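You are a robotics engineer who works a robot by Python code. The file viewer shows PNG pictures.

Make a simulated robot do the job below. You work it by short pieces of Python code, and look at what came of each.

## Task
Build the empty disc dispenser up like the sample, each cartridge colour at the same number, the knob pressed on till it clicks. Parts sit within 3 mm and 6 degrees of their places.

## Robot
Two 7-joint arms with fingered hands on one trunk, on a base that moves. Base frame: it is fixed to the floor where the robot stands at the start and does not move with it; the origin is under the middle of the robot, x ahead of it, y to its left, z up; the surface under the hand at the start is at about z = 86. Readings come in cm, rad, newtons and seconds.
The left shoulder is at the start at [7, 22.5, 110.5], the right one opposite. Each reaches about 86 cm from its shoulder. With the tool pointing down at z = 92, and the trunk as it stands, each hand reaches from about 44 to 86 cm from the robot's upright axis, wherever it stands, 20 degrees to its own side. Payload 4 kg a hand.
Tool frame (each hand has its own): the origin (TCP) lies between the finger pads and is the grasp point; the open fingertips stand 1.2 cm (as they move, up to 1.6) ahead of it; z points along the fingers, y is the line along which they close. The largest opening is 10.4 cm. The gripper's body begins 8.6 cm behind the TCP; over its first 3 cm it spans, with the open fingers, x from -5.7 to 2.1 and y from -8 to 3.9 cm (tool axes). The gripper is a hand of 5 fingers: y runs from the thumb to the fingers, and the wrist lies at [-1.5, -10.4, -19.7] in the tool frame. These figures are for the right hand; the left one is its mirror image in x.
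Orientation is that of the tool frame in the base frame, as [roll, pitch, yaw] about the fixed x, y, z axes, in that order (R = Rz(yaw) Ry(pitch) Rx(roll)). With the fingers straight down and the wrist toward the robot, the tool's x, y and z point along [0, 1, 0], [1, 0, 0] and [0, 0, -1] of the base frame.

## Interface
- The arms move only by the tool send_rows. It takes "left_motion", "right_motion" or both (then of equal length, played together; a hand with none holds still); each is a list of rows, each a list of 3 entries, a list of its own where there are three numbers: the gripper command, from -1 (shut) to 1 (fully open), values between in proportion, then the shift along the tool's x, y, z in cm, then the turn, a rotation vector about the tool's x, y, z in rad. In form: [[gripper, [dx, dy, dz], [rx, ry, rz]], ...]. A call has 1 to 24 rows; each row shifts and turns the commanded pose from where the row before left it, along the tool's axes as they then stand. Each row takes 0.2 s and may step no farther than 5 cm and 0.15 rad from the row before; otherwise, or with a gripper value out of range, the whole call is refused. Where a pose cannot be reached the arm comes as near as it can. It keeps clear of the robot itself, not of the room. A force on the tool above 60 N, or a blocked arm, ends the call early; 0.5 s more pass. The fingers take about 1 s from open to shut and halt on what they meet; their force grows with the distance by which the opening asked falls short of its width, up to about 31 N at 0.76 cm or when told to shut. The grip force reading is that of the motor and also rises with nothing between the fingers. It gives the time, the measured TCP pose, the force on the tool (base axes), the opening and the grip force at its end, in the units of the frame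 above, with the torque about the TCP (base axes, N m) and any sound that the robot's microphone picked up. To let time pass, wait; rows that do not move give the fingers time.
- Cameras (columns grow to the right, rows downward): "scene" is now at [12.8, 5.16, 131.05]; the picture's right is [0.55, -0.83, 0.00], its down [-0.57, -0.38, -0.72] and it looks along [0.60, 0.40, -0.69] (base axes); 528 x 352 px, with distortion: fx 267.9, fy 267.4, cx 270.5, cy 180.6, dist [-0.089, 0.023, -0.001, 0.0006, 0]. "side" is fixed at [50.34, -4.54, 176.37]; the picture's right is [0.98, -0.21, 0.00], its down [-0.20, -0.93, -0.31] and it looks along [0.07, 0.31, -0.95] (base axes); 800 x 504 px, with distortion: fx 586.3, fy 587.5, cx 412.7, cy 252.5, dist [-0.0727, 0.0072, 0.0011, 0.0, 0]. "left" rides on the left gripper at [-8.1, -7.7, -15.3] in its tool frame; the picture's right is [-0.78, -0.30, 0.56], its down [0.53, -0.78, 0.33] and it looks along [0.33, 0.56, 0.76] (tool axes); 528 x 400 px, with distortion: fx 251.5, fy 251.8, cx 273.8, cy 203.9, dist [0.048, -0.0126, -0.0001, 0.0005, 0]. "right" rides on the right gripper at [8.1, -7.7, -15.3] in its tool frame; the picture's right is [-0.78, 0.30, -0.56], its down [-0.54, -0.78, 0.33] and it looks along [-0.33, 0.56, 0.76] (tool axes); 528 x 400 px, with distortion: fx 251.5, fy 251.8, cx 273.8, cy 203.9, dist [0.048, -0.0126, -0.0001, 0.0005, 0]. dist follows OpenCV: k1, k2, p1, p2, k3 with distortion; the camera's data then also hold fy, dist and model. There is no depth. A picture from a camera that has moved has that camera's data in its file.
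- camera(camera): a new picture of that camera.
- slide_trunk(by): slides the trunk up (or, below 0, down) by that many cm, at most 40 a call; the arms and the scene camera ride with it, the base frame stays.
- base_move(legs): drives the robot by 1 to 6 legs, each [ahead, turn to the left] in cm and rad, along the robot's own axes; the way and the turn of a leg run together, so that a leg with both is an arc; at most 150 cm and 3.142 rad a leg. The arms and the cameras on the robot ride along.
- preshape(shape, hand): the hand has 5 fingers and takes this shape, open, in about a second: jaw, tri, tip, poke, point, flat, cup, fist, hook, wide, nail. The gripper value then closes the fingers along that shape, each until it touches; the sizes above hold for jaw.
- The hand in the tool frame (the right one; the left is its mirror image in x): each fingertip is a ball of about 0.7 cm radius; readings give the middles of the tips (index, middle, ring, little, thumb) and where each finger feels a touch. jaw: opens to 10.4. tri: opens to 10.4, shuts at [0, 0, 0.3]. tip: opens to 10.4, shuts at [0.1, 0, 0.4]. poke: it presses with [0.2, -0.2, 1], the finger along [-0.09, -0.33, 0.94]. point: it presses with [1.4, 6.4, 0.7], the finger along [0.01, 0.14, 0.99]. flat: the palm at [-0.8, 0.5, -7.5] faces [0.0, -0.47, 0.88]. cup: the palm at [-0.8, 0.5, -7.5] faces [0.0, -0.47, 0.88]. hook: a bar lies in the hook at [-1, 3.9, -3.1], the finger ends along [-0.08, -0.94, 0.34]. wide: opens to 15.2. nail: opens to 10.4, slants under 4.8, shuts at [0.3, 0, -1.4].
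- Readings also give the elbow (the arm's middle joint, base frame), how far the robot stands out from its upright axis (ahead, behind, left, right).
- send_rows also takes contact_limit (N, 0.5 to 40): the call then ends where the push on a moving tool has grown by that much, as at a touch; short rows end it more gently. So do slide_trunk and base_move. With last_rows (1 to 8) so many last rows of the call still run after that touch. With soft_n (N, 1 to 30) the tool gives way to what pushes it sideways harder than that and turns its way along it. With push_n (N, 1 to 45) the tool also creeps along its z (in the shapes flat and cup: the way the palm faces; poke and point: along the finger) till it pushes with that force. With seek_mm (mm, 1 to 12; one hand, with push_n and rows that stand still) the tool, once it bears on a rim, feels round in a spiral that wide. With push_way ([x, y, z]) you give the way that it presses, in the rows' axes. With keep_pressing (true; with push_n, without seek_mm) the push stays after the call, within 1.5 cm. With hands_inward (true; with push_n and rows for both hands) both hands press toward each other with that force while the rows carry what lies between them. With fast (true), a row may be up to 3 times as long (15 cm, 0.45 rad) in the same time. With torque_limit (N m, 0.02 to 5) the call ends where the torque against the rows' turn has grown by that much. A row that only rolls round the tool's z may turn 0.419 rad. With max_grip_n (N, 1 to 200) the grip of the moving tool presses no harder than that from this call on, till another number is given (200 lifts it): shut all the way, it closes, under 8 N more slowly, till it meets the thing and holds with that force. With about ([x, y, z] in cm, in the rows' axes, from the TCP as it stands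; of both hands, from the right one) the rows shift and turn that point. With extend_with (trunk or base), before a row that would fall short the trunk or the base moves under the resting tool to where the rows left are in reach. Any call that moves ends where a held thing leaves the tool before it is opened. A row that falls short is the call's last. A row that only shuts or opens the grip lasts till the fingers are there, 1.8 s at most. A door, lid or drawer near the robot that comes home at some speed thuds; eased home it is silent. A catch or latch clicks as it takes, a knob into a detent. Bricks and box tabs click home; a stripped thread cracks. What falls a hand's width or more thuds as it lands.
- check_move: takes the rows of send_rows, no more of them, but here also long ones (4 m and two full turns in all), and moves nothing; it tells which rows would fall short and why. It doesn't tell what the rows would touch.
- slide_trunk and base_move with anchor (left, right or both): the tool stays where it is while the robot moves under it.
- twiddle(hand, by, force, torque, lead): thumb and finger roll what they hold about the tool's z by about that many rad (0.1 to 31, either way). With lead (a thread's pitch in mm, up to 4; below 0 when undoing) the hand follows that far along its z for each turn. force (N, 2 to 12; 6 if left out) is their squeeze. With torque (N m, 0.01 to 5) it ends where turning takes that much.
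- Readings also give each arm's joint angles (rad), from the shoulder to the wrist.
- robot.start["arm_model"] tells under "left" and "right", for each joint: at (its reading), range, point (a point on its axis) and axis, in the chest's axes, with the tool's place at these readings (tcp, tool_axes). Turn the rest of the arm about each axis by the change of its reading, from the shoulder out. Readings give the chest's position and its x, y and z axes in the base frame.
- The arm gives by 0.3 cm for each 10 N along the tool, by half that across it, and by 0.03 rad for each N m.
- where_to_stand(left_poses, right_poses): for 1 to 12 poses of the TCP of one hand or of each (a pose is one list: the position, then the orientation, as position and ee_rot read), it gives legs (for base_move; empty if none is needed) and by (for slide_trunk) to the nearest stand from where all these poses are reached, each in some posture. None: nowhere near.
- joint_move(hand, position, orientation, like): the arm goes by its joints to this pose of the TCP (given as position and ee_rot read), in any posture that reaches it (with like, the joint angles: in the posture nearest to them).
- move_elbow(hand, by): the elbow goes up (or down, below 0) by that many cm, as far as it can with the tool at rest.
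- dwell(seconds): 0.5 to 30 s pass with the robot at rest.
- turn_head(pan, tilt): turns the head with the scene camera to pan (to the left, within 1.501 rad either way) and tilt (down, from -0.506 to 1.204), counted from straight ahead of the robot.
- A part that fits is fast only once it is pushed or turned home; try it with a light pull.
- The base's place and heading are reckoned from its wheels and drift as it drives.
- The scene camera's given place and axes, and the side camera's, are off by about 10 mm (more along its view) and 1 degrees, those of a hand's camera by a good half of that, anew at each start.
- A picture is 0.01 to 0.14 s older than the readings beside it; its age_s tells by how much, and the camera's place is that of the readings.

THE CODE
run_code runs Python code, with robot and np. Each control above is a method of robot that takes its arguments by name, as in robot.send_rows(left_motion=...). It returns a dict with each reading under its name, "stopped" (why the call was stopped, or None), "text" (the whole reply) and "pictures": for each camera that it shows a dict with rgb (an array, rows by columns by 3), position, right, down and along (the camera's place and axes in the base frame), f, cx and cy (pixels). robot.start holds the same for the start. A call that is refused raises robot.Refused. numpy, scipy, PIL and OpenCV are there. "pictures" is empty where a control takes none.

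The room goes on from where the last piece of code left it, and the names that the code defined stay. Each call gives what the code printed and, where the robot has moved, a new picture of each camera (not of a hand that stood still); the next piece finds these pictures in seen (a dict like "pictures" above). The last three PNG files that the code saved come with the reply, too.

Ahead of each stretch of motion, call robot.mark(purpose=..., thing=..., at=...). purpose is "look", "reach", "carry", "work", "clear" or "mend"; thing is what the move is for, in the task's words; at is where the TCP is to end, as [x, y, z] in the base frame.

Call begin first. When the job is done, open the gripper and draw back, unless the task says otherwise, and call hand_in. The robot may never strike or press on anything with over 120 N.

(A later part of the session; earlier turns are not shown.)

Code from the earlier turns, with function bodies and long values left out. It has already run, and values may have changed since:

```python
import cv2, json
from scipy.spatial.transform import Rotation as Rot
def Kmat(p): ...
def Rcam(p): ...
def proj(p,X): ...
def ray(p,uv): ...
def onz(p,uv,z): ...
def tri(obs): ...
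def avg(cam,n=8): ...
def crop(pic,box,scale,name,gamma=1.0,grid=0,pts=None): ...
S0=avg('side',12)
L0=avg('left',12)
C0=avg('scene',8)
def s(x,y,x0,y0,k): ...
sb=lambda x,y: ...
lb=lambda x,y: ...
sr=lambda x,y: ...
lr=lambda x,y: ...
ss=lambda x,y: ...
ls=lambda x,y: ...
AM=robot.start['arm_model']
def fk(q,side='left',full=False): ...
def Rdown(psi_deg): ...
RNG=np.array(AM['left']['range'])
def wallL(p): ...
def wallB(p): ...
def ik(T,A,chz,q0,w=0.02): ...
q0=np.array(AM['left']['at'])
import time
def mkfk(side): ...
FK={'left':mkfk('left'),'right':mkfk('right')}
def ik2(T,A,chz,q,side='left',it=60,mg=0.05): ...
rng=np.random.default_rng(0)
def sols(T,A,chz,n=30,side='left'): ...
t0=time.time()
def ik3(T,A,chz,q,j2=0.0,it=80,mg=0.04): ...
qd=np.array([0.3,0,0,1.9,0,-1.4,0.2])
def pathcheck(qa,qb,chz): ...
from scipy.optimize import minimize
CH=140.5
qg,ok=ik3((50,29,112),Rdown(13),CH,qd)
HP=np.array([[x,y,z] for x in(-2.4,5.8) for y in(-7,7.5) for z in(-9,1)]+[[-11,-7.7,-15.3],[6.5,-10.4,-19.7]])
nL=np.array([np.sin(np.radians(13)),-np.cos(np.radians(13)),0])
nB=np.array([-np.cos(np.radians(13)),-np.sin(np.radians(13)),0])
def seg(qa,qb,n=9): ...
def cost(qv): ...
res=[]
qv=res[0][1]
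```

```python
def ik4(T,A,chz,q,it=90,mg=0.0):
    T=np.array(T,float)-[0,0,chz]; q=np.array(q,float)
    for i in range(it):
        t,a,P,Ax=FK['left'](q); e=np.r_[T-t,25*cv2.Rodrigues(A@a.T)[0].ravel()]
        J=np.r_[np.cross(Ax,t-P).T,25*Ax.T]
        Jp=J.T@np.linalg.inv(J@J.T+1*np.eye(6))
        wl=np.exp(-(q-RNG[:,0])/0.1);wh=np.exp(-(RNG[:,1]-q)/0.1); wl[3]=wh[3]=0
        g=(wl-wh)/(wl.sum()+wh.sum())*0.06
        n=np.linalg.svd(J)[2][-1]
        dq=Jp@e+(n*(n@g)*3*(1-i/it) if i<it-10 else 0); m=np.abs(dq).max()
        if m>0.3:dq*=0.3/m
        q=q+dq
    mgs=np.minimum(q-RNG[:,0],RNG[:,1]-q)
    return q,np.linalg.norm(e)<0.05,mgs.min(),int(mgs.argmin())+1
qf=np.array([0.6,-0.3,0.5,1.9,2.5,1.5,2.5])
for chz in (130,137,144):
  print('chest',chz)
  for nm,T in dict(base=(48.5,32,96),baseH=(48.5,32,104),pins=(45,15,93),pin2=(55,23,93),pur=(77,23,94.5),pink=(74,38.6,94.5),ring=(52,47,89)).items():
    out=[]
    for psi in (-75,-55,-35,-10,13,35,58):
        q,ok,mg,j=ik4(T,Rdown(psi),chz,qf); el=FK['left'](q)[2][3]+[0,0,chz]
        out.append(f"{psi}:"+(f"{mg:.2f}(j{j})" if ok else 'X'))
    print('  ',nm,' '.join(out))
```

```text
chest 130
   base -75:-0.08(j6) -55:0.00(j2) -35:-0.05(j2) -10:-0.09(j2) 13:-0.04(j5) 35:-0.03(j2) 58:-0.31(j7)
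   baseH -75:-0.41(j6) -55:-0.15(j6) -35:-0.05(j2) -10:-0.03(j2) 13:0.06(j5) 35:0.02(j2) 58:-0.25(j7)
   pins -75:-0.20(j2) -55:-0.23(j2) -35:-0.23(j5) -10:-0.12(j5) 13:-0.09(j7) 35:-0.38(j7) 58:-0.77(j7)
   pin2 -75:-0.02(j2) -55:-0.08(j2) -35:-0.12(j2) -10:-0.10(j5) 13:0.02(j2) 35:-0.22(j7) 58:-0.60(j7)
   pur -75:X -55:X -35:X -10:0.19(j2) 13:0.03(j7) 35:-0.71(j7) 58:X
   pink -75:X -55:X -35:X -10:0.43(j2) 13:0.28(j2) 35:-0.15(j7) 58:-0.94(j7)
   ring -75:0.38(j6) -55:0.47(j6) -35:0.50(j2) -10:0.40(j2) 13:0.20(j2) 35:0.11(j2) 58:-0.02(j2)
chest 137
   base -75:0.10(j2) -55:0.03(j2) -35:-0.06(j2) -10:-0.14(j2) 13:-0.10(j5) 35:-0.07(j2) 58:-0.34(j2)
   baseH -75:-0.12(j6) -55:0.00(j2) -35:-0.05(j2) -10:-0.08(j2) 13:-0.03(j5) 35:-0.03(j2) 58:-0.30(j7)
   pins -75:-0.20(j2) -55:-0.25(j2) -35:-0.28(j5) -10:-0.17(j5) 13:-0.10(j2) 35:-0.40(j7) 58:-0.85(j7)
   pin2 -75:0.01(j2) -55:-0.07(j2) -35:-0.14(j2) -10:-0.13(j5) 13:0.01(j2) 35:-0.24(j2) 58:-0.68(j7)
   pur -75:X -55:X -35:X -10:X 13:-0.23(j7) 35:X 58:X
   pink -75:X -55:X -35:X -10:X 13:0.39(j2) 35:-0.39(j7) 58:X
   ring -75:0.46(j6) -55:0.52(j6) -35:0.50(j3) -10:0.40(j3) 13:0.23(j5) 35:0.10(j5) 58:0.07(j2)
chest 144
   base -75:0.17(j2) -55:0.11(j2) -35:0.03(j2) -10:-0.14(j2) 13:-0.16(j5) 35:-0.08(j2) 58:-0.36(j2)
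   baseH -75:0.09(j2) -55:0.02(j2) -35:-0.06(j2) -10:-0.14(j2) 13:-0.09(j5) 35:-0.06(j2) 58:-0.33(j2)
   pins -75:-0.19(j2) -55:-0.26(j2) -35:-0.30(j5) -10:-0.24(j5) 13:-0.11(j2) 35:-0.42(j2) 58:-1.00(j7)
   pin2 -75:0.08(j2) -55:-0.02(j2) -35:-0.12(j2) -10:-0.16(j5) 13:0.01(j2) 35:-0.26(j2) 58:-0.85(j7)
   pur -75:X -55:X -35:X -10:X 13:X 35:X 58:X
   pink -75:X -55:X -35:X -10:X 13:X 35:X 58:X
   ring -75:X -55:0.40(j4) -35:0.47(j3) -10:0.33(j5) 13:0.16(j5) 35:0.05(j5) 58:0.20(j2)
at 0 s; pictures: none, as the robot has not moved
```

```python
def seg(qa,qb,first=False,n=7):
    Ts=[];pen=0
    for t in np.linspace(0,1,n):
        T,A,P,_=FK['left'](qa+(qb-qa)*t);T=T+[0,0,CH];H=T+HP@A.T;Ts.append(T);el=P[3]+[0,0,CH]
        wl=((H-[42.5,54.1,0])@nL).min();wb=((H-[79.5,42.2,0])@nB).min()
        pen+=max(0,(min(7,0.3+14*t) if first else 7)-wl)**2
        pen+=max(0,7-wb)**2+max(0,108-H[:,2].min())**2+max(0,25-H[:,0].min())**2
        d=np.linalg.norm(H-[35,4,CH+18],axis=1).min();pen+=max(0,22-d)**2
        pen+=max(0,28-np.linalg.norm(el[:2]))**2+max(0,16-wallL(el))**2
    Ts=np.array(Ts);u=Ts[-1]-Ts[0];u/=np.linalg.norm(u)+1e-6;dev=np.linalg.norm((Ts-Ts[0])-np.outer((Ts-Ts[0])@u,u),axis=1).max()
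    pen+=max(0,dev-14)**2+max(0,min(Ts[0,2],Ts[-1,2])-3-Ts[:,2].min())**2
    return np.linalg.norm(np.diff(Ts,axis=0),axis=1).sum()+10*np.linalg.norm(qb-qa),pen
def cost2(x):
    a,b=x[:7],x[7:];s=np.array([seg(q0,a,True),seg(a,b),seg(b,qg)]).sum(0);return s[0]+3*s[1]
res=[];t0=time.time()
lo=np.tile(RNG[:,0]+0.12,2);hi=np.tile(RNG[:,1]-0.12,2)
inits=[np.r_[[1.2,-0.28,0.3,1.2,1.4,1.85,1.8],[0.8,-0.2,0,1.8,0.8,0,1.0]],np.r_[[1.3,-0.28,0.2,1.7,1.0,1.85,1.5],[1.0,-0.2,0,2.0,0.3,0,0.6]],np.r_[[0.9,-0.28,0.2,1.5,1.6,1.85,1.8],[0.4,0,0,1.8,0.8,0,0.6]],np.r_[[1.3,-0.28,0,1.2,1.0,1.85,1.5],[0.6,0,-0.4,1.8,0.3,0.3,0.3]]]
for x0 in inits:
    r=minimize(cost2,np.clip(x0,lo,hi),method='L-BFGS-B',bounds=list(zip(lo,hi)),options=dict(maxiter=70))
    a,b=r.x[:7],r.x[7:]
    res.append((r.fun,r.x));print(round(r.fun,1),a.round(2),b.round(2),np.round([seg(q0,a,True),seg(a,b),seg(b,qg)],1).tolist(),time.time()-t0)
res.sort(key=lambda a:a[0]);a,b=res[0][1][:7],res[0][1][7:]
pathcheck(q0,a,CH);pathcheck(a,b,CH);pathcheck(b,qg,CH)
```

```text
141.3 [ 0.9  -0.28 -0.01  0.77  1.12  1.89  2.23] [-0.13  0.17  0.2   1.97  0.23  0.06  0.86] [[50.1, 0.7], [49.5, 0.0], [39.6, 0.0]] 13.514071464538574
141.3 [ 0.87 -0.28 -0.03  0.79  1.12  1.89  2.21] [-0.15  0.18  0.2   1.99  0.26  0.05  0.79] [[50.5, 0.8], [49.7, 0.0], [38.7, 0.0]] 28.229323148727417
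141.3 [ 0.87 -0.28 -0.03  0.8   1.12  1.89  2.21] [-0.15  0.18  0.2   1.99  0.27  0.04  0.78] [[50.6, 0.8], [49.8, 0.0], [38.6, 0.0]] 40.9035382270813
141.3 [ 0.87 -0.28 -0.03  0.8   1.12  1.89  2.21] [-0.15  0.18  0.2   1.99  0.27  0.05  0.77] [[50.5, 0.8], [49.8, 0.0], [38.6, 0.0]] 54.27932024002075
0.0 [ 42.  45. 142.] el [ 38.  18. 151.] wallL 0.3 wallB 27.8 minz 141.0 miny 34.0
0.1 [ 42.  45. 142.] el [ 39.  17. 148.] wallL 1.6 wallB 25.7 minz 139.0 miny 32.0
0.2 [ 43.  45. 142.] el [ 39.  17. 145.] wallL 2.2 wallB 23.7 minz 138.0 miny 30.0
0.3 [ 45.  45. 142.] el [ 39.  17. 142.] wallL 3.8 wallB 21.7 minz 137.0 miny 28.0
0.4 [ 46.  44. 142.] el [ 39.  16. 139.] wallL 5.2 wallB 19.8 minz 136.0 miny 25.0
0.5 [ 48.  42. 141.] el [ 39.  16. 136.] wallL 6.7 wallB 18.0 minz 135.0 miny 23.0
0.6 [ 50.  40. 140.] el [ 38.  15. 133.] wallL 8.9 wallB 16.4 minz 133.0 miny 20.0
0.7 [ 52.  37. 139.] el [ 37.  15. 130.] wallL 12.0 wallB 15.0 minz 132.0 miny 17.0
0.8 [ 54.  34. 136.] el [ 36.  14. 127.] wallL 15.8 wallB 14.1 minz 128.0 miny 15.0
0.9 [ 55.  30. 133.] el [ 34.  14. 124.] wallL 20.3 wallB 13.7 minz 122.0 miny 11.0
1.0 [ 56.  27. 130.] el [ 32.  13. 122.] wallL 23.7 wallB 14.1 minz 116.0 miny 6.0
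0.0 [ 56.  27. 130.] el [ 32.  13. 122.] wallL 23.7 wallB 14.1 minz 116.0 miny 6.0
0.1 [ 57.  30. 130.] el [ 31.  15. 119.] wallL 20.5 wallB 13.3 minz 115.0 miny 9.0
0.2 [ 58.  32. 130.] el [ 29.  16. 116.] wallL 17.9 wallB 13.2 minz 116.0 miny 12.0
0.3 [ 58.  34. 131.] el [ 26.  18. 114.] wallL 16.2 wallB 13.5 minz 117.0 miny 15.0
0.4 [ 59.  34. 132.] el [ 23.  19. 112.] wallL 15.3 wallB 13.2 minz 115.0 miny 18.0
0.5 [ 59.  34. 132.] el [ 20.  21. 110.] wallL 15.0 wallB 13.3 minz 112.0 miny 22.0
0.6 [ 59.  33. 131.] el [ 17.  23. 109.] wallL 13.9 wallB 13.8 minz 111.0 miny 25.0
0.7 [ 59.  33. 130.] el [ 14.  24. 108.] wallL 13.8 wallB 14.7 minz 110.0 miny 25.0
0.8 [ 58.  32. 127.] el [ 11.  26. 108.] wallL 13.6 wallB 16.0 minz 109.0 miny 24.0
0.9 [ 57.  31. 125.] el [  7.  27. 108.] wallL 12.8 wallB 17.7 minz 110.0 miny 24.0
1.0 [ 55.  31. 122.] el [  4.  29. 108.] wallL 12.6 wallB 19.8 minz 112.0 miny 24.0
0.0 [ 55.  31. 122.] el [  4.  29. 108.] wallL 12.6 wallB 19.8 minz 112.0 miny 24.0
0.1 [ 57.  31. 120.] el [  5.  28. 108.] wallL 13.7 wallB 18.3 minz 111.0 miny 23.0
0.2 [ 58.  31. 119.] el [  7.  28. 108.] wallL 14.7 wallB 17.3 minz 110.0 miny 22.0
0.3 [ 59.  30. 117.] el [  8.  27. 108.] wallL 15.5 wallB 16.6 minz 109.0 miny 21.0
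0.4 [ 59.  30. 116.] el [ 10.  27. 108.] wallL 16.4 wallB 16.5 minz 108.0 miny 20.0
0.5 [ 58.  30. 115.] el [ 11.  26. 108.] wallL 17.1 wallB 16.5 minz 108.0 miny 19.0
0.6 [ 58.  30. 113.] el [ 13.  25. 108.] wallL 17.8 wallB 16.9 minz 108.0 miny 19.0
0.7 [ 56.  30. 113.] el [ 14.  25. 108.] wallL 18.4 wallB 17.9 minz 108.0 miny 18.0
0.8 [ 54.  30. 112.] el [ 16.  24. 109.] wallL 18.9 wallB 19.5 minz 109.0 miny 18.0
0.9 [ 52.  30. 112.] el [ 17.  24. 109.] wallL 19.3 wallB 21.6 minz 110.0 miny 17.0
1.0 [ 50.  29. 112.] el [ 18.  23. 109.] wallL 19.6 wallB 24.2 minz 111.0 miny 17.0
at 0 s; pictures: none, as the robot has not moved
```

```python
qa_,qb_=a.copy(),b.copy()
def eul(A): return Rot.from_matrix(A).as_euler('xyz').tolist()
def Rof(r,side='left'): return Rot.from_euler('xyz',r[side+'_ee_rot']).as_matrix()
def show(r):
    print('t',r['time_s'],'stopped',r['stopped'],'pos',r['left_position'],'rot',r['left_ee_rot'],'F',r['left_wrist_force'],'T',r['left_wrist_torque'],'open',r['left_opening'],'grip',r['left_finger_force'])
    print('  q',r['left_joint angles'],'elbow',r['left_elbow'],'wall',round(wallL(r['left_elbow']),1),'chest',r['chest position'])
VIEWS=[]
def snap(name,n=6,cams=('left','side')):
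    d={'name':name}
    for c in cams: d[c]=avg(c,n)
    r=robot.camera(camera='side'); d['r']=r
    VIEWS.append(d); return d
rr=robot.camera(camera='left');print(rr.keys());print(rr['text'])
VIEWS.append({'name':'start','left':L0,'side':S0,'scene':C0,'r':robot.start})
robot.mark(purpose='reach',thing='guide ring of the dispenser',at=[50,29,112])
r=robot.slide_trunk(by=30);show(r)
CH=r['chest position'][2]
T,A,_,_=FK['left'](qa_)
r=robot.joint_move(hand='left',position=(T+[0,0,CH]).tolist(),orientation=eul(A),like=qa_.tolist());show(r);print(qa_.round(2))
```

```text
dict_keys(['stopped', 'text', 'taken', 'pictures'])
taken
t 4.1 stopped None pos [41.58, 44.77, 141.42] rot [3.139, -0.001, 1.57] F [0.6, 0.3, 0.5] T [-0.01, 0.0, -0.02] open 10.36 grip 0.1
  q [1.869, -0.199, 1.155, 1.93, 1.792, 2.0, 1.531] elbow [37.85, 17.56, 150.52] wall 34.6 chest [-0.01, -0.01, 140.36]
Traceback (most recent call last):
  File "code12", line 20, in <module>
    r=robot.joint_move(hand='left',position=(T+[0,0,CH]).tolist(),orientation=eul(A),like=qa_.tolist());show(r);print(qa_.round(2))
Refused: it found no way there; nothing moved
at 4 s; pictures: scene, right, left, side
```

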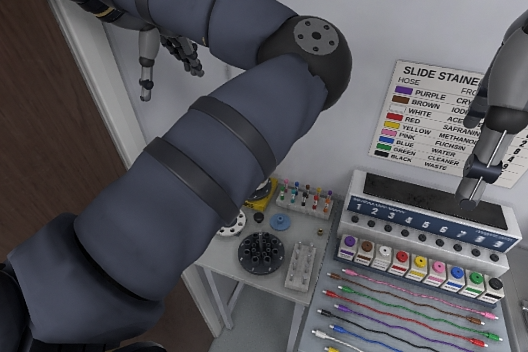

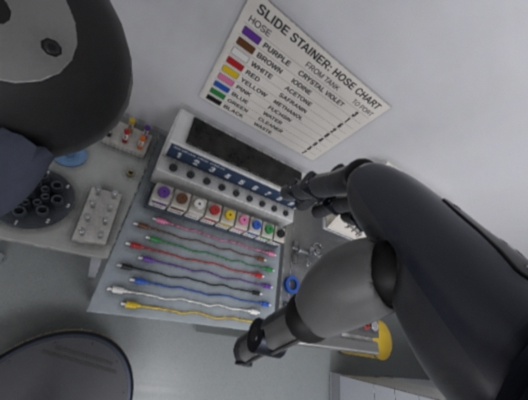

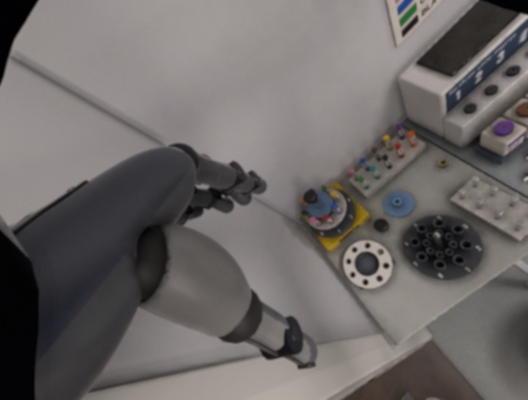

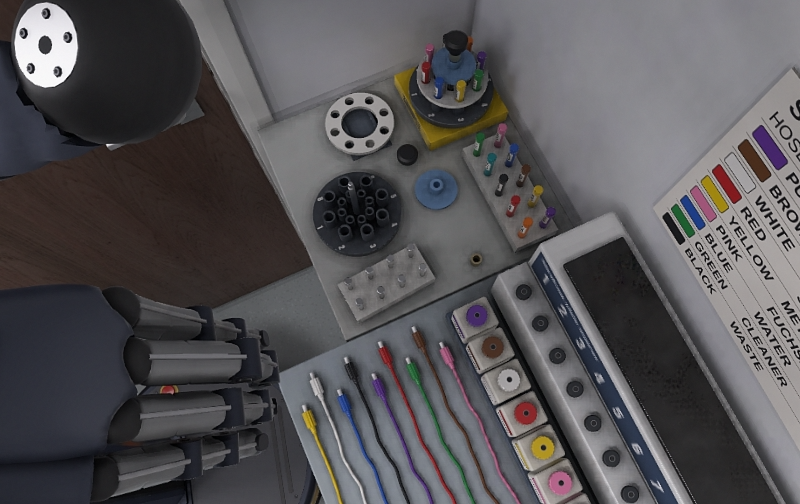

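```python
LAST=r
def snap(name,n=6,cams=('left','side')):
    d={'name':name,'r':LAST}
    for c in cams: d[c]=avg(c,n)
    VIEWS.append(d); return d
V=snap('raised',8,('left','side','scene','right'))
def pose(r=None):
    r=r or LAST
    return np.array(r['left_position'],float),Rof(r)
def mkrows(p0,R0,p1,R1,g0,g1=None,step=4.0,rstep=0.13,n=None):
    if g1 is None:g1=g0
    p0=np.array(p0,float);p1=np.array(p1,float);rv=Rot.from_matrix(R0.T@R1).as_rotvec()
    if n is None: n=int(max(1,np.ceil(np.linalg.norm(p1-p0)/step),np.ceil(np.linalg.norm(rv)/rstep)))
    rows=[];R=R0
    for i in range(n):
        rows.append([float(g0+(g1-g0)*(i+1)/n),(R.T@(p1-p0)/n).tolist(),(rv/n).tolist()])
        R=R@Rot.from_rotvec(rv/n).as_matrix()
    return rows
p,R=pose()
T,A,_,_=FK['left'](qa_);T=T+[0,0,CH];print(T,A.round(2))
rows=mkrows(p,R,T,A,1);print(len(rows))
print(robot.check_move(left_motion=rows)['text'])
for tgt,psi in [((60,36,125),0),((58,34,128),-20),((62,32,120),-10),((52,38,112),0)]:
    print(tgt,psi,robot.check_move(left_motion=mkrows(p,R,tgt,Rdown(psi),1))['text'])
```

```text
[ 56.1291257   26.58842643 129.36255801] [[ 0.69  0.49 -0.54]
 [-0.08  0.79  0.61]
 [ 0.72 -0.37  0.58]]
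17
left hand would fall short: row 5 (row 5: the arm would meet the robot's body; short by 1.5 cm and 0.122 rad; another posture of the arm reaches the last pose; with extend_with the robot looks for a place from which the rows are in reach)
left fingertips at the last pose, as now bent (base frame): [[58.4, 31.3, 127.0], [59.5, 31.3, 128.3], [61.0, 31.0, 129.2], [62.9, 29.4, 129.3], [53.1, 22.0, 131.8]]
(60, 36, 125) 0 every row is in reach
left fingertips at the last pose, as now bent (base frame): [[65.8, 35.3, 124.8], [65.9, 37.0, 124.7], [66.0, 38.7, 125.1], [65.7, 40.2, 127.0], [54.1, 35.9, 124.9]]
(58, 34, 128) -20 every row is in reach
left fingertips at the last pose, as now bent (base frame): [[63.2, 31.3, 127.8], [63.9, 32.9, 127.7], [64.6, 34.5, 128.1], [64.8, 36.0, 130.0], [52.4, 35.9, 127.9]]
(62, 32, 120) -10 every row is in reach
left fingertips at the last pose, as now bent (base frame): [[67.6, 30.3, 119.8], [68.0, 31.9, 119.7], [68.4, 33.6, 120.1], [68.3, 35.1, 122.0], [56.1, 32.9, 119.9]]
(52, 38, 112) 0 every row is in reach
left fingertips at the last pose, as now bent (base frame): [[57.7, 37.3, 111.8], [57.8, 39.0, 111.7], [57.9, 40.7, 112.1], [57.6, 42.2, 114.0], [46.0, 37.8, 111.9]]
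at 4 s; pictures: scene, side
```

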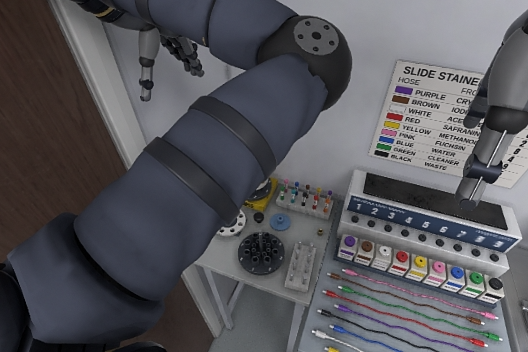

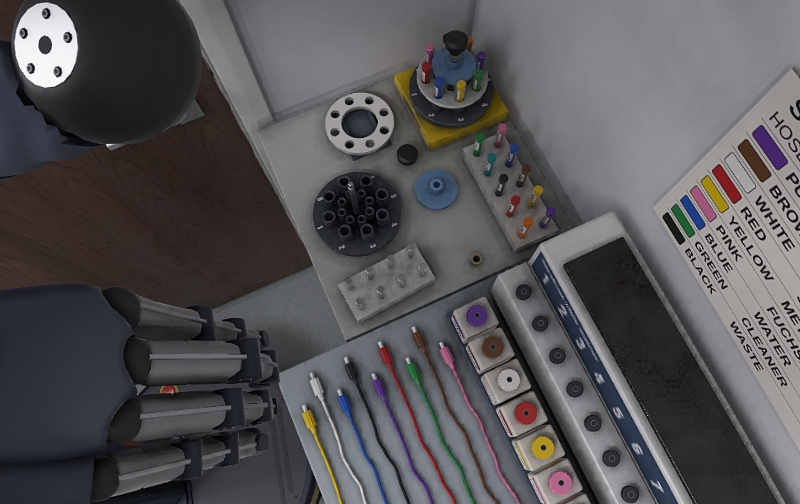

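```python
q0=np.array(LAST['left_joint angles'])
lo1=RNG[:,0]+0.12;hi1=RNG[:,1]-0.12;lo1[1]=-0.1;hi1[5]=1.6
lo2=lo1.copy();lo2[1]=0.1;lo2[0]=0.1
lo=np.r_[lo1,lo2];hi=np.r_[hi1,hi1]
res=[]
inits=[np.r_[[0.9,-0.1,0,0.8,1.1,1.6,2.2],[0.1,0.17,0.2,1.97,0.23,0.06,0.86]],np.r_[[1.3,-0.1,0.0,1.7,1.0,1.5,1.5],[0.5,0.1,0,2.0,0.3,0,0.6]]]
for x0 in inits:
    r=minimize(cost2,np.clip(x0,lo,hi),method='L-BFGS-B',bounds=list(zip(lo,hi)),options=dict(maxiter=60))
    a,b=r.x[:7],r.x[7:]
    res.append((r.fun,r.x));print(round(r.fun,1),a.round(2),b.round(2),np.round([seg(q0,a,True),seg(a,b),seg(b,qg)],1).tolist())
res.sort(key=lambda a:a[0]);a,b=res[0][1][:7],res[0][1][7:]
pathcheck(q0,a,CH);pathcheck(a,b,CH)
print(FK['left'](a)[1].round(2))
crop(V['left'],(290,110,528,350),5,'a.png',0.7,20)
crop(V['scene'],(200,160,360,310),7,'b.png',0.7,20)
```

```text
182.4 [ 0.84 -0.1  -0.76  0.71  1.65  1.6   2.54] [ 0.1   0.23 -0.06  1.69  0.55  0.08  1.36] [[82.5, 4.7], [38.0, 0.1], [47.5, 0.0]]
182.9 [ 0.85 -0.1  -0.77  0.73  1.68  1.6   2.61] [ 0.1   0.24 -0.06  1.7   0.54  0.09  1.03] [[82.9, 4.4], [41.4, 0.1], [45.1, 0.0]]
0.0 [ 42.  45. 141.] el [ 38.  18. 151.] wallL 0.3 wallB 27.8 minz 140.0 miny 34.0
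0.1 [ 43.  47. 144.] el [ 39.  18. 148.] wallL 0.6 wallB 25.7 minz 142.0 miny 32.0
0.2 [ 45.  47. 147.] el [ 39.  18. 145.] wallL 1.2 wallB 23.1 minz 143.0 miny 30.0
0.3 [ 47.  46. 149.] el [ 40.  18. 142.] wallL 3.1 wallB 20.2 minz 145.0 miny 27.0
0.4 [ 51.  44. 150.] el [ 40.  18. 139.] wallL 5.9 wallB 16.9 minz 145.0 miny 24.0
0.5 [ 55.  41. 150.] el [ 39.  18. 135.] wallL 10.2 wallB 13.6 minz 145.0 miny 21.0
0.6 [ 59.  37. 148.] el [ 39.  18. 132.] wallL 15.8 wallB 10.6 minz 141.0 miny 18.0
0.7 [ 62.  33. 144.] el [ 38.  18. 129.] wallL 21.7 wallB 8.3 minz 134.0 miny 11.0
0.8 [ 65.  29. 139.] el [ 36.  18. 126.] wallL 26.2 wallB 7.2 minz 125.0 miny 6.0
0.9 [ 66.  25. 132.] el [ 34.  18. 123.] wallL 30.6 wallB 7.6 minz 116.0 miny 2.0
1.0 [ 67.  21. 124.] el [ 32.  18. 120.] wallL 34.4 wallB 8.6 minz 108.0 miny -0.0
0.0 [ 67.  21. 124.] el [ 32.  18. 120.] wallL 34.4 wallB 8.6 minz 108.0 miny -0.0
0.1 [ 68.  21. 124.] el [ 31.  19. 118.] wallL 34.9 wallB 7.5 minz 109.0 miny 1.0
0.2 [ 69.  21. 124.] el [ 29.  20. 116.] wallL 35.2 wallB 6.9 minz 110.0 miny 2.0
0.3 [ 69.  21. 125.] el [ 28.  21. 115.] wallL 34.1 wallB 6.7 minz 111.0 miny 4.0
0.4 [ 69.  21. 125.] el [ 26.  23. 113.] wallL 31.5 wallB 6.9 minz 112.0 miny 6.0
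0.5 [ 68.  21. 126.] el [ 24.  24. 112.] wallL 29.2 wallB 7.4 minz 111.0 miny 9.0
0.6 [ 68.  21. 126.] el [ 21.  25. 111.] wallL 27.2 wallB 8.1 minz 110.0 miny 12.0
0.7 [ 67.  21. 125.] el [ 19.  26. 110.] wallL 25.9 wallB 8.9 minz 109.0 miny 12.0
0.8 [ 66.  21. 124.] el [ 17.  28. 109.] wallL 25.2 wallB 9.9 minz 108.0 miny 12.0
0.9 [ 65.  22. 123.] el [ 15.  29. 109.] wallL 25.1 wallB 11.0 minz 108.0 miny 14.0
1.0 [ 63.  23. 121.] el [ 12.  30. 109.] wallL 23.1 wallB 12.2 minz 108.0 miny 16.0
[[ 0.39  0.92 -0.07]
 [-0.61  0.32  0.73]
 [ 0.69 -0.24  0.68]]
at 4 s; pictures: a.png, b.png
```

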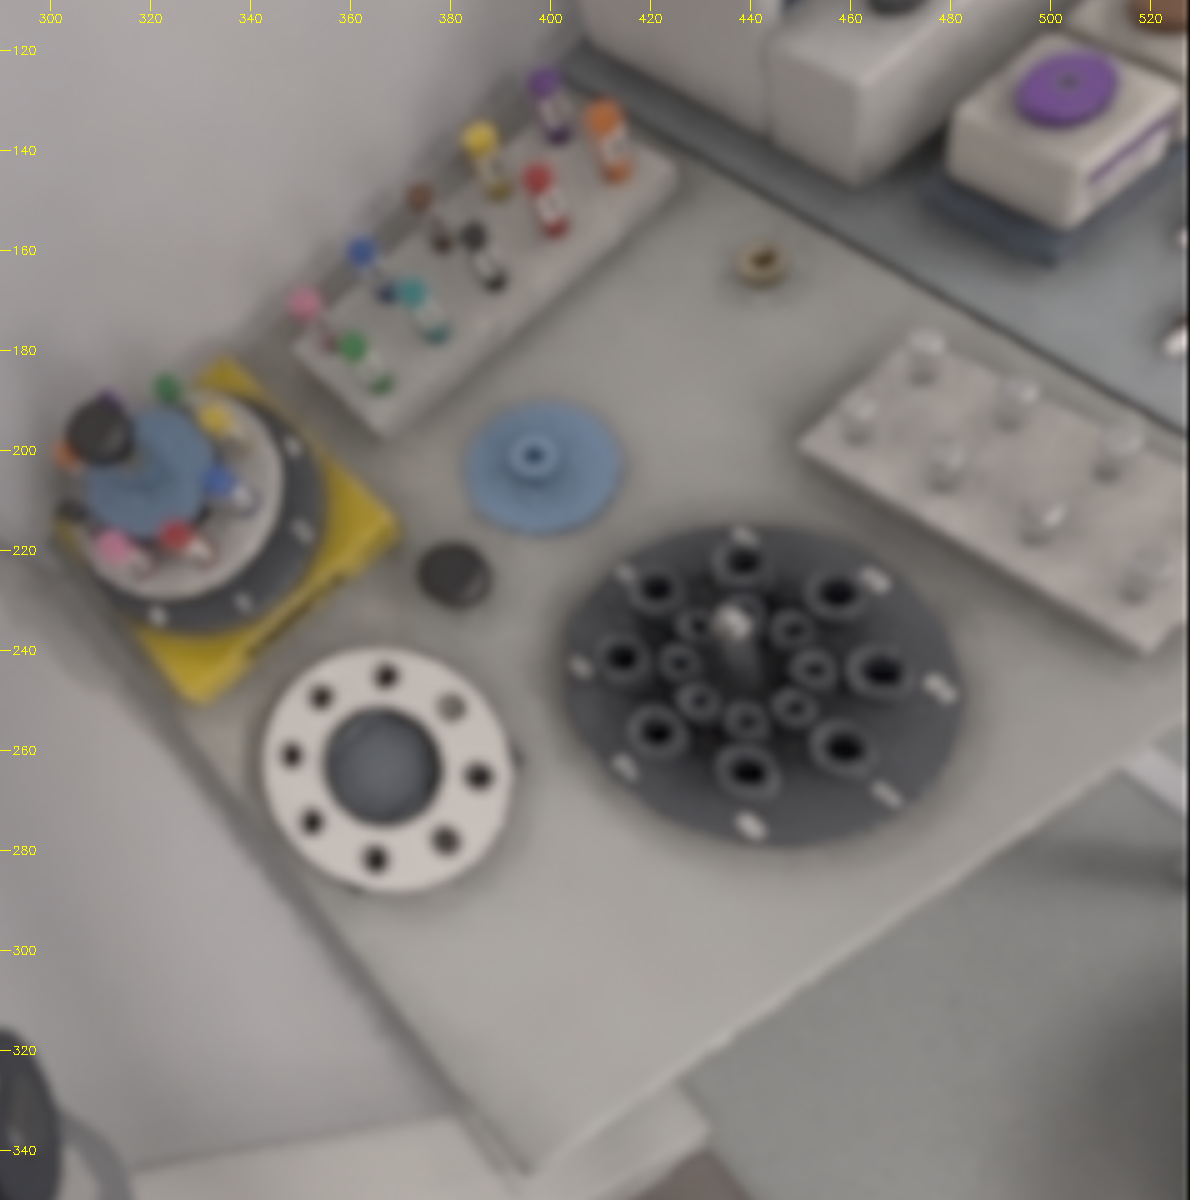

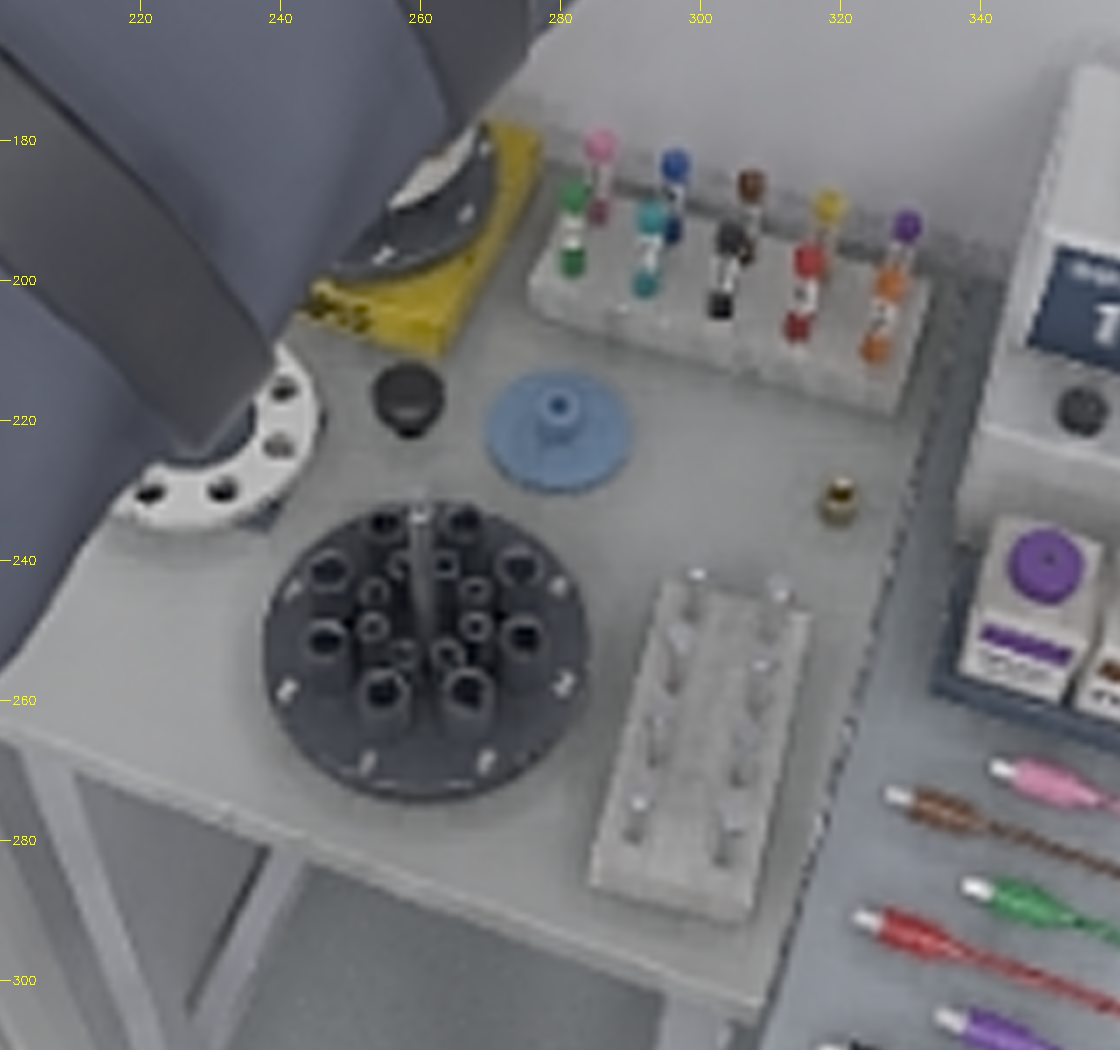

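```python
def ikj2(T,A,chz,q,j2,it=60):
    T=np.array(T,float)-[0,0,chz]; q=np.array(q,float)
    for i in range(it):
        t,a,P,Ax=FK['left'](q); e=np.r_[T-t,25*cv2.Rodrigues(A@a.T)[0].ravel(),30*(j2-q[1])]
        J=np.r_[np.cross(Ax,t-P).T,25*Ax.T,[[0,30,0,0,0,0,0]]]
        dq=J.T@np.linalg.solve(J@J.T+np.eye(7),e); m=np.abs(dq).max()
        if m>0.2:dq*=0.2/m
        q=q+dq
    return q,np.linalg.norm(e)<0.1
def summ(qa,qb):
    Ts=[];wl=[];wb=[];zz=[]
    for t in np.linspace(0,1,15):
        T,A,P,_=FK['left'](qa+(qb-qa)*t);T=T+[0,0,CH];H=T+HP@A.T;Ts.append(T)
        wl.append(((H-[42.5,54.1,0])@nL).min());wb.append(((H-[79.5,42.2,0])@nB).min());zz.append(H[:,2].min())
    Ts=np.array(Ts);u=Ts[-1]-Ts[0];s_=np.clip((Ts-Ts[0])@u/(u@u),0,1);dev=np.linalg.norm(Ts-Ts[0]-np.outer(s_,u),axis=1).max()
    return np.round([min(wl),min(wb),min(zz),dev,np.linalg.norm(np.diff(Ts,axis=0),axis=1).sum()],1)
for tgt in [(62,32,120),(60,34,130),(64,28,125),(58,30,112)]:
  for psi in (-40,-15):
    for j2 in (-0.2,-0.3):
        q1,ok=ikj2(tgt,Rdown(psi),CH,[1.3,-0.25,1.1,1.4,2.0,1.4,1.8],j2)
        print(tgt,psi,q1.round(2),ok,summ(q1,qg),summ(q1,np.array([0.15,0.15,0.1,1.9,0.4,-0.5,0.6])))
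```

```text
(62, 32, 120) -40 [ 1.13 -0.2   0.92  1.43  2.83  1.96  1.78] True [ -7.8   7.4 110.9  38.2 126. ] [ -8.6   9.2 111.6  34.1  99.2]
(62, 32, 120) -40 [ 1.32 -0.3   1.22  1.43  2.52  1.86  1.57] True [-12.1   9.2 110.9  41.1 130.5] [-12.4   9.4 111.5  38.  107.8]
(62, 32, 120) -15 [ 0.95 -0.2   0.68  1.61  2.91  1.83  2.27] True [ -1.5   8.  110.9  36.4 120. ] [ -3.4   9.2 111.6  31.   90.3]
(62, 32, 120) -15 [ 1.05 -0.3   0.85  1.61  2.74  1.79  2.13] True [ -4.3   8.9 110.9  37.8 122.4] [ -5.6   9.8 111.6  32.9  94.5]
(60, 34, 130) -40 [ 1.4  -0.2   1.02  1.44  2.57  2.1   1.68] True [-11.7   9.6 110.9  35.8 130.6] [-11.4   9.6 111.6  32.4 103.8]
(60, 34, 130) -40 [ 1.71 -0.3   1.48  1.44  2.1   1.85  1.43] True [-16.9   9.6 110.9  40.4 137.1] [-16.5   9.4 111.6  38.4 117.5]
(60, 34, 130) -15 [ 1.21 -0.2   0.76  1.62  2.7   2.01  2.17] True [ -6.1  10.  110.9  33.6 124.8] [ -6.8  10.2 111.6  28.7  94.9]
(60, 34, 130) -15 [ 1.33 -0.3   0.94  1.62  2.5   1.93  2.02] True [ -8.6  11.  110.9  35.2 127.3] [ -8.8  10.1 111.6  30.9  99.4]
(64, 28, 125) -40 [ 1.17 -0.2   0.75  1.38  2.91  1.99  1.97] True [ -2.7   4.2 110.9  36.4 124. ] [ -4.4   6.4 111.6  32.9  95. ]
(64, 28, 125) -40 [ 1.29 -0.3   0.98  1.38  2.66  1.93  1.8 ] True [ -6.4   6.1 110.9  38.6 126.9] [ -7.4   7.8 111.6  35.7 100.7]
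(64, 28, 125) -15 [ 1.03 -0.2   0.54  1.55  2.91  1.87  2.42] True [  2.6   5.8 110.9  34.8 118.6] [  0.4   7.2 111.6  30.1  87.4]
(64, 28, 125) -15 [ 1.1  -0.3   0.7   1.55  2.75  1.83  2.3 ] True [  0.3   6.8 110.9  35.9 120.4] [ -1.7   8.  111.6  31.7  90.7]
(58, 30, 112) -40 [ 0.81 -0.2   0.75  1.6   3.11  1.94  1.88] True [ -3.6   9.8 108.5  40.5 122.6] [ -4.9  10.6 105.9  34.7  94.4]
(58, 30, 112) -40 [ 0.92 -0.3   0.94  1.6   2.91  1.92  1.71] True [ -6.8  11.3 107.8  41.8 125.5] [ -7.5  10.4 105.5  37.   99.5]
(58, 30, 112) -15 [ 0.65 -0.2   0.57  1.76  3.09  1.76  2.35] True [  0.8  10.8 110.9  39.4 116.9] [ -0.2  11.2 109.2  32.4  87.1]
(58, 30, 112) -15 [ 0.73 -0.3   0.7   1.76  2.97  1.75  2.22] True [ -0.2  12.  110.6  40.1 119. ] [ -2.1  11.1 108.8  33.8  90.3]
at 4 s; pictures: none, as the robot has not moved
```

```python
def rows_from_poses(p,R,poses,g):
    rows=[]
    for i,(T,A) in enumerate(poses):
        gi=g[i] if hasattr(g,'__len__') else g
        rows.append([float(gi),(R.T@(np.array(T)-p)).tolist(),Rot.from_matrix(R.T@A).as_rotvec().tolist()]);p,R=np.array(T,float),A
    return rows
p,R=pose()
for name,qv in dict(c1=qa_,c2=a,c3=np.array([1.1,-0.25,0.1,1.0,1.4,1.6,2.0]),c4=np.array([1.0,-0.2,0.0,1.2,1.2,1.5,1.8])).items():
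    ps=[]
    for t in np.linspace(0,1,21)[1:]:
        T,A,_,_=FK['left'](q0+(qv-q0)*t);ps.append((T+[0,0,CH],A))
    print(name,summ(q0,qv),robot.check_move(left_motion=rows_from_poses(p,R,ps,1))['text'].split('\n')[0])
```

```text
c1 [  0.3  13.7 115.4   4.7  29.2] every row is in reach
c2 [  0.3   7.2 108.   14.7  55.8] every row is in reach
c3 [  0.3   7.5 131.2   6.2  27.8] every row is in reach
c4 [ -0.6  11.3 133.6   7.2  28.9] every row is in reach
at 4 s; pictures: scene, side
```

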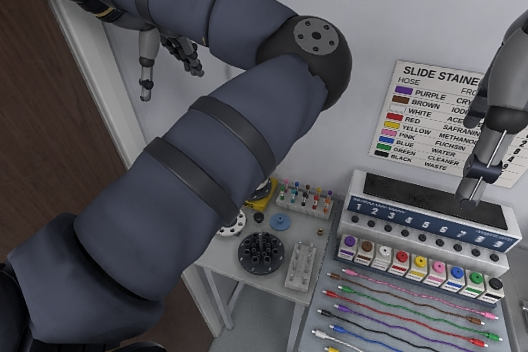

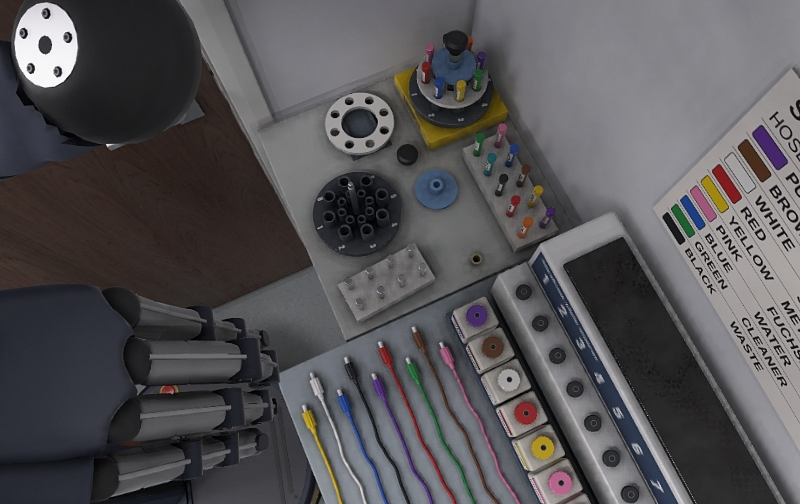

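```python
ps=[]
for t in np.linspace(0,1,21)[1:]:
    T,A,_,_=FK['left'](q0+(qa_-q0)*t);ps.append((T+[0,0,CH],A))
rows=rows_from_poses(p,R,ps,1)
print(max(np.linalg.norm(x[2]) for x in rows),max(np.linalg.norm(x[1]) for x in rows))
LAST=robot.send_rows(left_motion=rows);show(LAST)
```

```text
0.11962304533146126 2.838616870461721
t 8.5 stopped None pos [56.12, 26.22, 129.6] rot [-0.569, -0.807, -0.127] F [0.1, -0.2, -0.2] T [0.03, 0.04, -0.02] open 10.36 grip 0.0
  q [0.881, -0.175, -0.309, 0.805, 1.372, 2.0, 2.155] elbow [33.2, 16.2, 121.17] wall 34.8 chest [0.02, -0.08, 140.46]
at 8 s; pictures: scene, left, side
```

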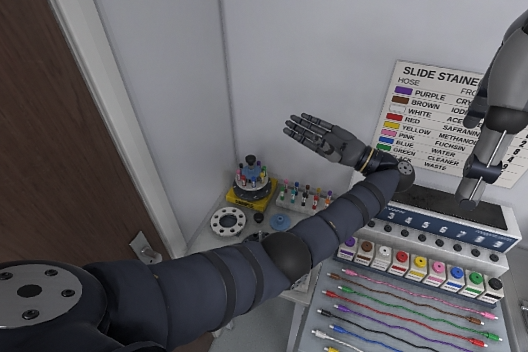

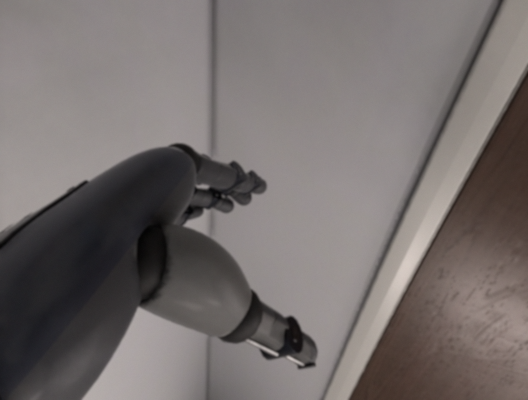

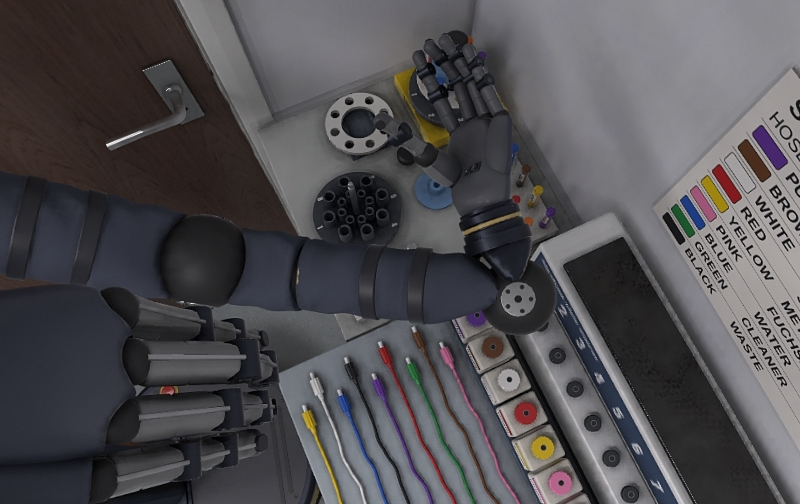

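```python
V=snap('via1',8,('left','side','scene'))
q1=np.array(LAST['left_joint angles']);CH=LAST['chest position'][2]
print('direct',summ(q1,qg))
qb2=np.array([0.05,0.15,0.15,1.95,0.3,-0.25,0.75])
print(summ(q1,qb2),summ(qb2,qg));pathcheck(q1,qb2,CH)
```

```text
direct [ 19.6   4.4 110.9  23.1  73.6]
[ 16.6   9.4 113.9  10.3  26.9] [ 16.6  13.8 109.1   4.3  18.8]
0.0 [ 56.  26. 130.] el [ 33.  16. 121.] wallL 23.9 wallB 14.3 minz 116.0 miny 5.0
0.1 [ 58.  29. 131.] el [ 32.  17. 119.] wallL 22.1 wallB 12.6 minz 117.0 miny 7.0
0.2 [ 60.  30. 133.] el [ 30.  18. 117.] wallL 21.0 wallB 11.6 minz 118.0 miny 9.0
0.3 [ 62.  30. 134.] el [ 28.  20. 115.] wallL 20.6 wallB 10.7 minz 120.0 miny 12.0
0.4 [ 63.  30. 136.] el [ 26.  21. 113.] wallL 21.0 wallB 9.8 minz 119.0 miny 14.0
0.5 [ 64.  29. 136.] el [ 24.  22. 112.] wallL 21.1 wallB 9.4 minz 117.0 miny 17.0
0.6 [ 64.  28. 135.] el [ 21.  23. 111.] wallL 20.4 wallB 9.5 minz 115.0 miny 19.0
0.7 [ 64.  27. 134.] el [ 19.  24. 110.] wallL 20.3 wallB 10.0 minz 114.0 miny 19.0
0.8 [ 64.  26. 131.] el [ 16.  25. 109.] wallL 20.5 wallB 10.9 minz 114.0 miny 19.0
0.9 [ 63.  27. 127.] el [ 13.  27. 108.] wallL 18.6 wallB 12.3 minz 114.0 miny 20.0
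1.0 [ 61.  28. 123.] el [ 11.  28. 108.] wallL 16.6 wallB 14.3 minz 114.0 miny 22.0
at 8 s; pictures: none, as the robot has not moved
```

```python
T,A,_,_=FK['left'](qb2)
LAST=robot.joint_move(hand='left',position=(T+[0,0,CH]).tolist(),orientation=eul(A),like=qb2.tolist());show(LAST)
q1=np.array(LAST['left_joint angles'])
qg,ok=ik3((50,33,110),Rdown(13),CH,qd,j2=0.05)
print(qg.round(2),summ(q1,qg))
if q1[5]<0.3 and abs(q1[4])<1.0 and summ(q1,qg)[0]>8:
    LAST=robot.joint_move(hand='left',position=[50,33,110],orientation=eul(Rdown(13)),like=qg.tolist());show(LAST)
```

```text
t 11.3 stopped stopped (left hand): the arm was blocked (forearm on something outside); the commanded pose is now the measured one pos [64.43, 29.2, 132.17] rot [0.473, 1.182, 0.23] F [0.1, -0.1, -0.1] T [0.0, 0.0, 0.0] open 10.41 grip 0.0
  q [0.658, 0.826, -0.948, 1.834, 2.166, 1.243, 0.18] elbow [22.39, 45.8, 122.48] wall 3.6 chest [0.11, -0.18, 140.45]
[ 0.26  0.07  0.28  2.09  0.03 -1.71 -0.05] [ 15.7  11.4 109.   23.4  69.1]
at 11 s; pictures: scene, left, side
```

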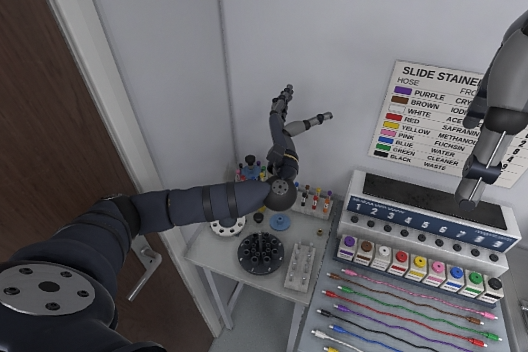

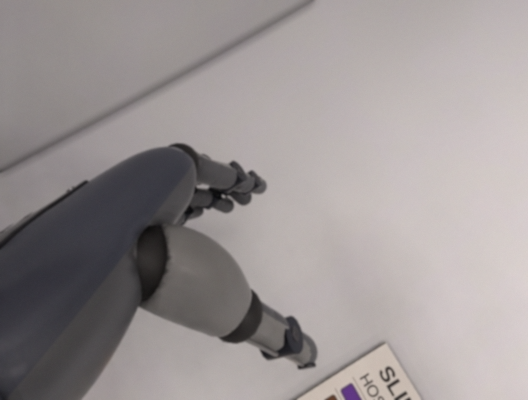

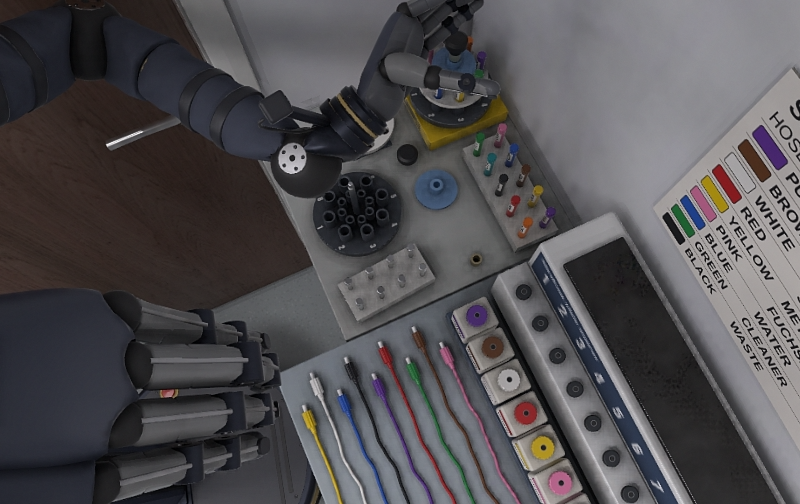

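```python
print(LAST['text'])
qc=np.array(LAST['left_joint angles']);p,R=pose()
for j2 in (0.8,0.6,0.4,0.2,0.0):
    qc,ok=ikj2(p,R,CH,qc,j2);el=FK['left'](qc)[2][3]+[0,0,CH];print(qc.round(2),ok,el.round(1),wallL(el).round(1))
robot.mark(purpose='mend',thing='left elbow, away from the door',at=p.tolist())
LAST=robot.move_elbow(hand='left',by=-10);show(LAST)
```

```text
time_s: 11.3
left_position: [64.43, 29.2, 132.17]
left_ee_rot: [0.473, 1.182, 0.23]
left_wrist_force: [0.1, -0.1, -0.1]
left_wrist_torque: [0.0, 0.0, 0.0]
left_opening: 10.41
left_finger_force: 0.0
left_shape: jaw
left_fingertips: [[-0.67, 5.85, 0.3], [1.08, 5.9, 0.45], [2.78, 5.97, -0.02], [4.3, 5.69, -1.9], [-0.04, -5.93, 0.19]]
left_joint angles: [0.658, 0.826, -0.948, 1.834, 2.166, 1.243, 0.18]
left_elbow: [22.39, 45.8, 122.48]
right_position: [37.38, 0.52, 148.12]
right_ee_rot: [-3.141, -0.002, 1.571]
right_wrist_force: [0.0, 0.2, -0.5]
right_wrist_torque: [-0.03, 0.04, 0.0]
right_opening: 10.36
right_finger_force: 0.1
right_shape: jaw
right_fingertips: [[0.63, 5.86, 0.32], [-1.17, 5.86, 0.37], [-2.82, 5.86, -0.01], [-4.22, 5.68, -1.9], [0.01, -5.9, 0.2]]
right_joint angles: [2.175, 0.283, -1.208, 1.911, 1.653, -1.915, 1.635]
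right_elbow: [33.18, -29.92, 159.49]
the left forearm leant on something, up to 30 N
trunk travel left (down, up): [-89.9, 4.1]
robot x, y, heading: [0.02, 0.15, 0.003]
stands out: [67.8, 27.0, 53.5, 36.7]
chest position: [0.11, -0.18, 140.45]
chest axes: [[1.0, -0.0002, -0.0006], [0.0002, 1.0, 0.0012], [0.0006, -0.0012, 1.0]]
head pan, tilt: [0.586, 0.761]
stops so far: 1
stopped (left hand): the arm was blocked (forearm on something outside); the commanded pose is now the measured one
[ 0.61  0.8  -0.88  1.83  2.14  1.2   0.15] True [ 21.9  45.1 121.5] 4.1
[ 0.39  0.6  -0.52  1.83  2.02  0.96 -0.  ] True [ 19.2  40.3 115.4] 8.2
[ 0.29  0.4  -0.29  1.83  1.93  0.75 -0.12] True [ 17.7  34.8 111.7] 13.2
[ 0.25  0.2  -0.11  1.83  1.87  0.55 -0.24] True [ 17.   28.8 109.6] 18.9
[ 0.25 -0.    0.06  1.83  1.85  0.34 -0.38] True [ 17.   22.6 108.9] 24.9
t 12.8 stopped None pos [64.4, 29.37, 132.21] rot [0.468, 1.181, 0.229] F [-0.2, -0.3, -0.5] T [0.03, -0.01, 0.01] open 10.41 grip 0.1
  q [0.309, 0.443, -0.333, 1.834, 1.95, 0.798, -0.093] elbow [18.07, 36.2, 112.33] wall 11.9 chest [0.14, -0.03, 140.35]
at 13 s; pictures: scene, side
```

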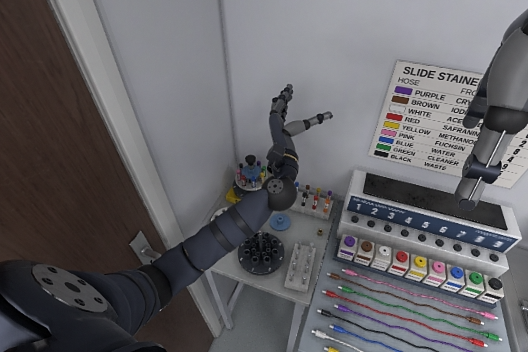

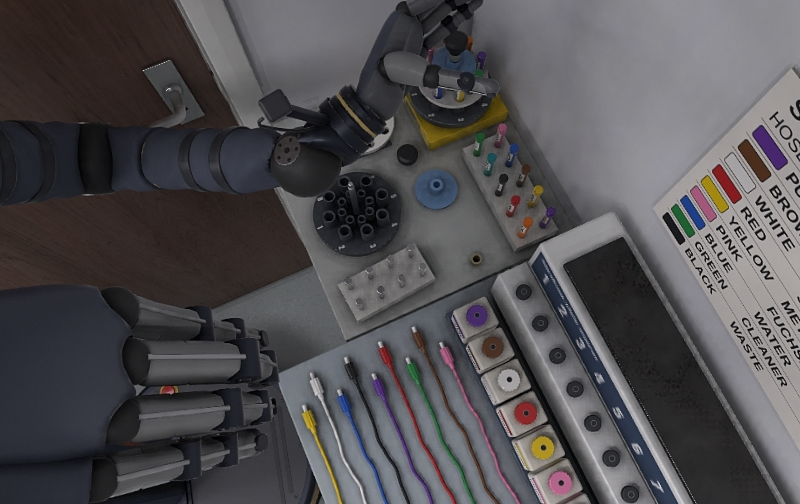

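```python
def simrows(q,poses,chz,k=0.0,qr=None,W=None,sub=4):
    q=np.array(q,float);out=[];W=np.ones(7) if W is None else np.array(W,float)
    T0,A0,_,_=FK['left'](q)
    for T,A in poses:
        T=np.array(T,float)-[0,0,chz]
        for it in range(sub*2):
            t,a,P,Ax=FK['left'](q); e=np.r_[T-t,25*cv2.Rodrigues(A@a.T)[0].ravel()]
            J=np.r_[np.cross(Ax,t-P).T,25*Ax.T]
            dq=W*(J.T@np.linalg.solve((J*W)@J.T+0.5*np.eye(6),e*0.6))
            if k:
                n=np.linalg.svd(J)[2][-1];dq+=k/(sub*2)*n*(n@(qr-q))
            q=np.clip(q+dq,RNG[:,0],RNG[:,1])
        out.append(q.copy())
    return np.array(out)
print(simrows(q0,ps,140.4)[[4,9,14,19]].round(2))
print('actual',VIEWS[2]['r']['left_joint angles'])
V=snap('via2',6,('side','scene'))
crop(V['scene'],(110,215,190,310),8,'a.png',0.7,10)
crop(C0,(35,115,135,230),8,'b.png',0.7,10)
```

```text
[[ 1.69 -0.28  0.97  1.65  1.54  1.87  1.7 ]
 [ 1.46 -0.36  0.78  1.36  1.28  1.79  1.9 ]
 [ 1.19 -0.4   0.57  1.08  1.03  1.76  2.11]
 [ 0.88 -0.4   0.3   0.79  0.82  1.77  2.29]]
actual [0.881, -0.175, -0.309, 0.805, 1.372, 2.0, 2.155]
at 13 s; pictures: a.png, b.png
```

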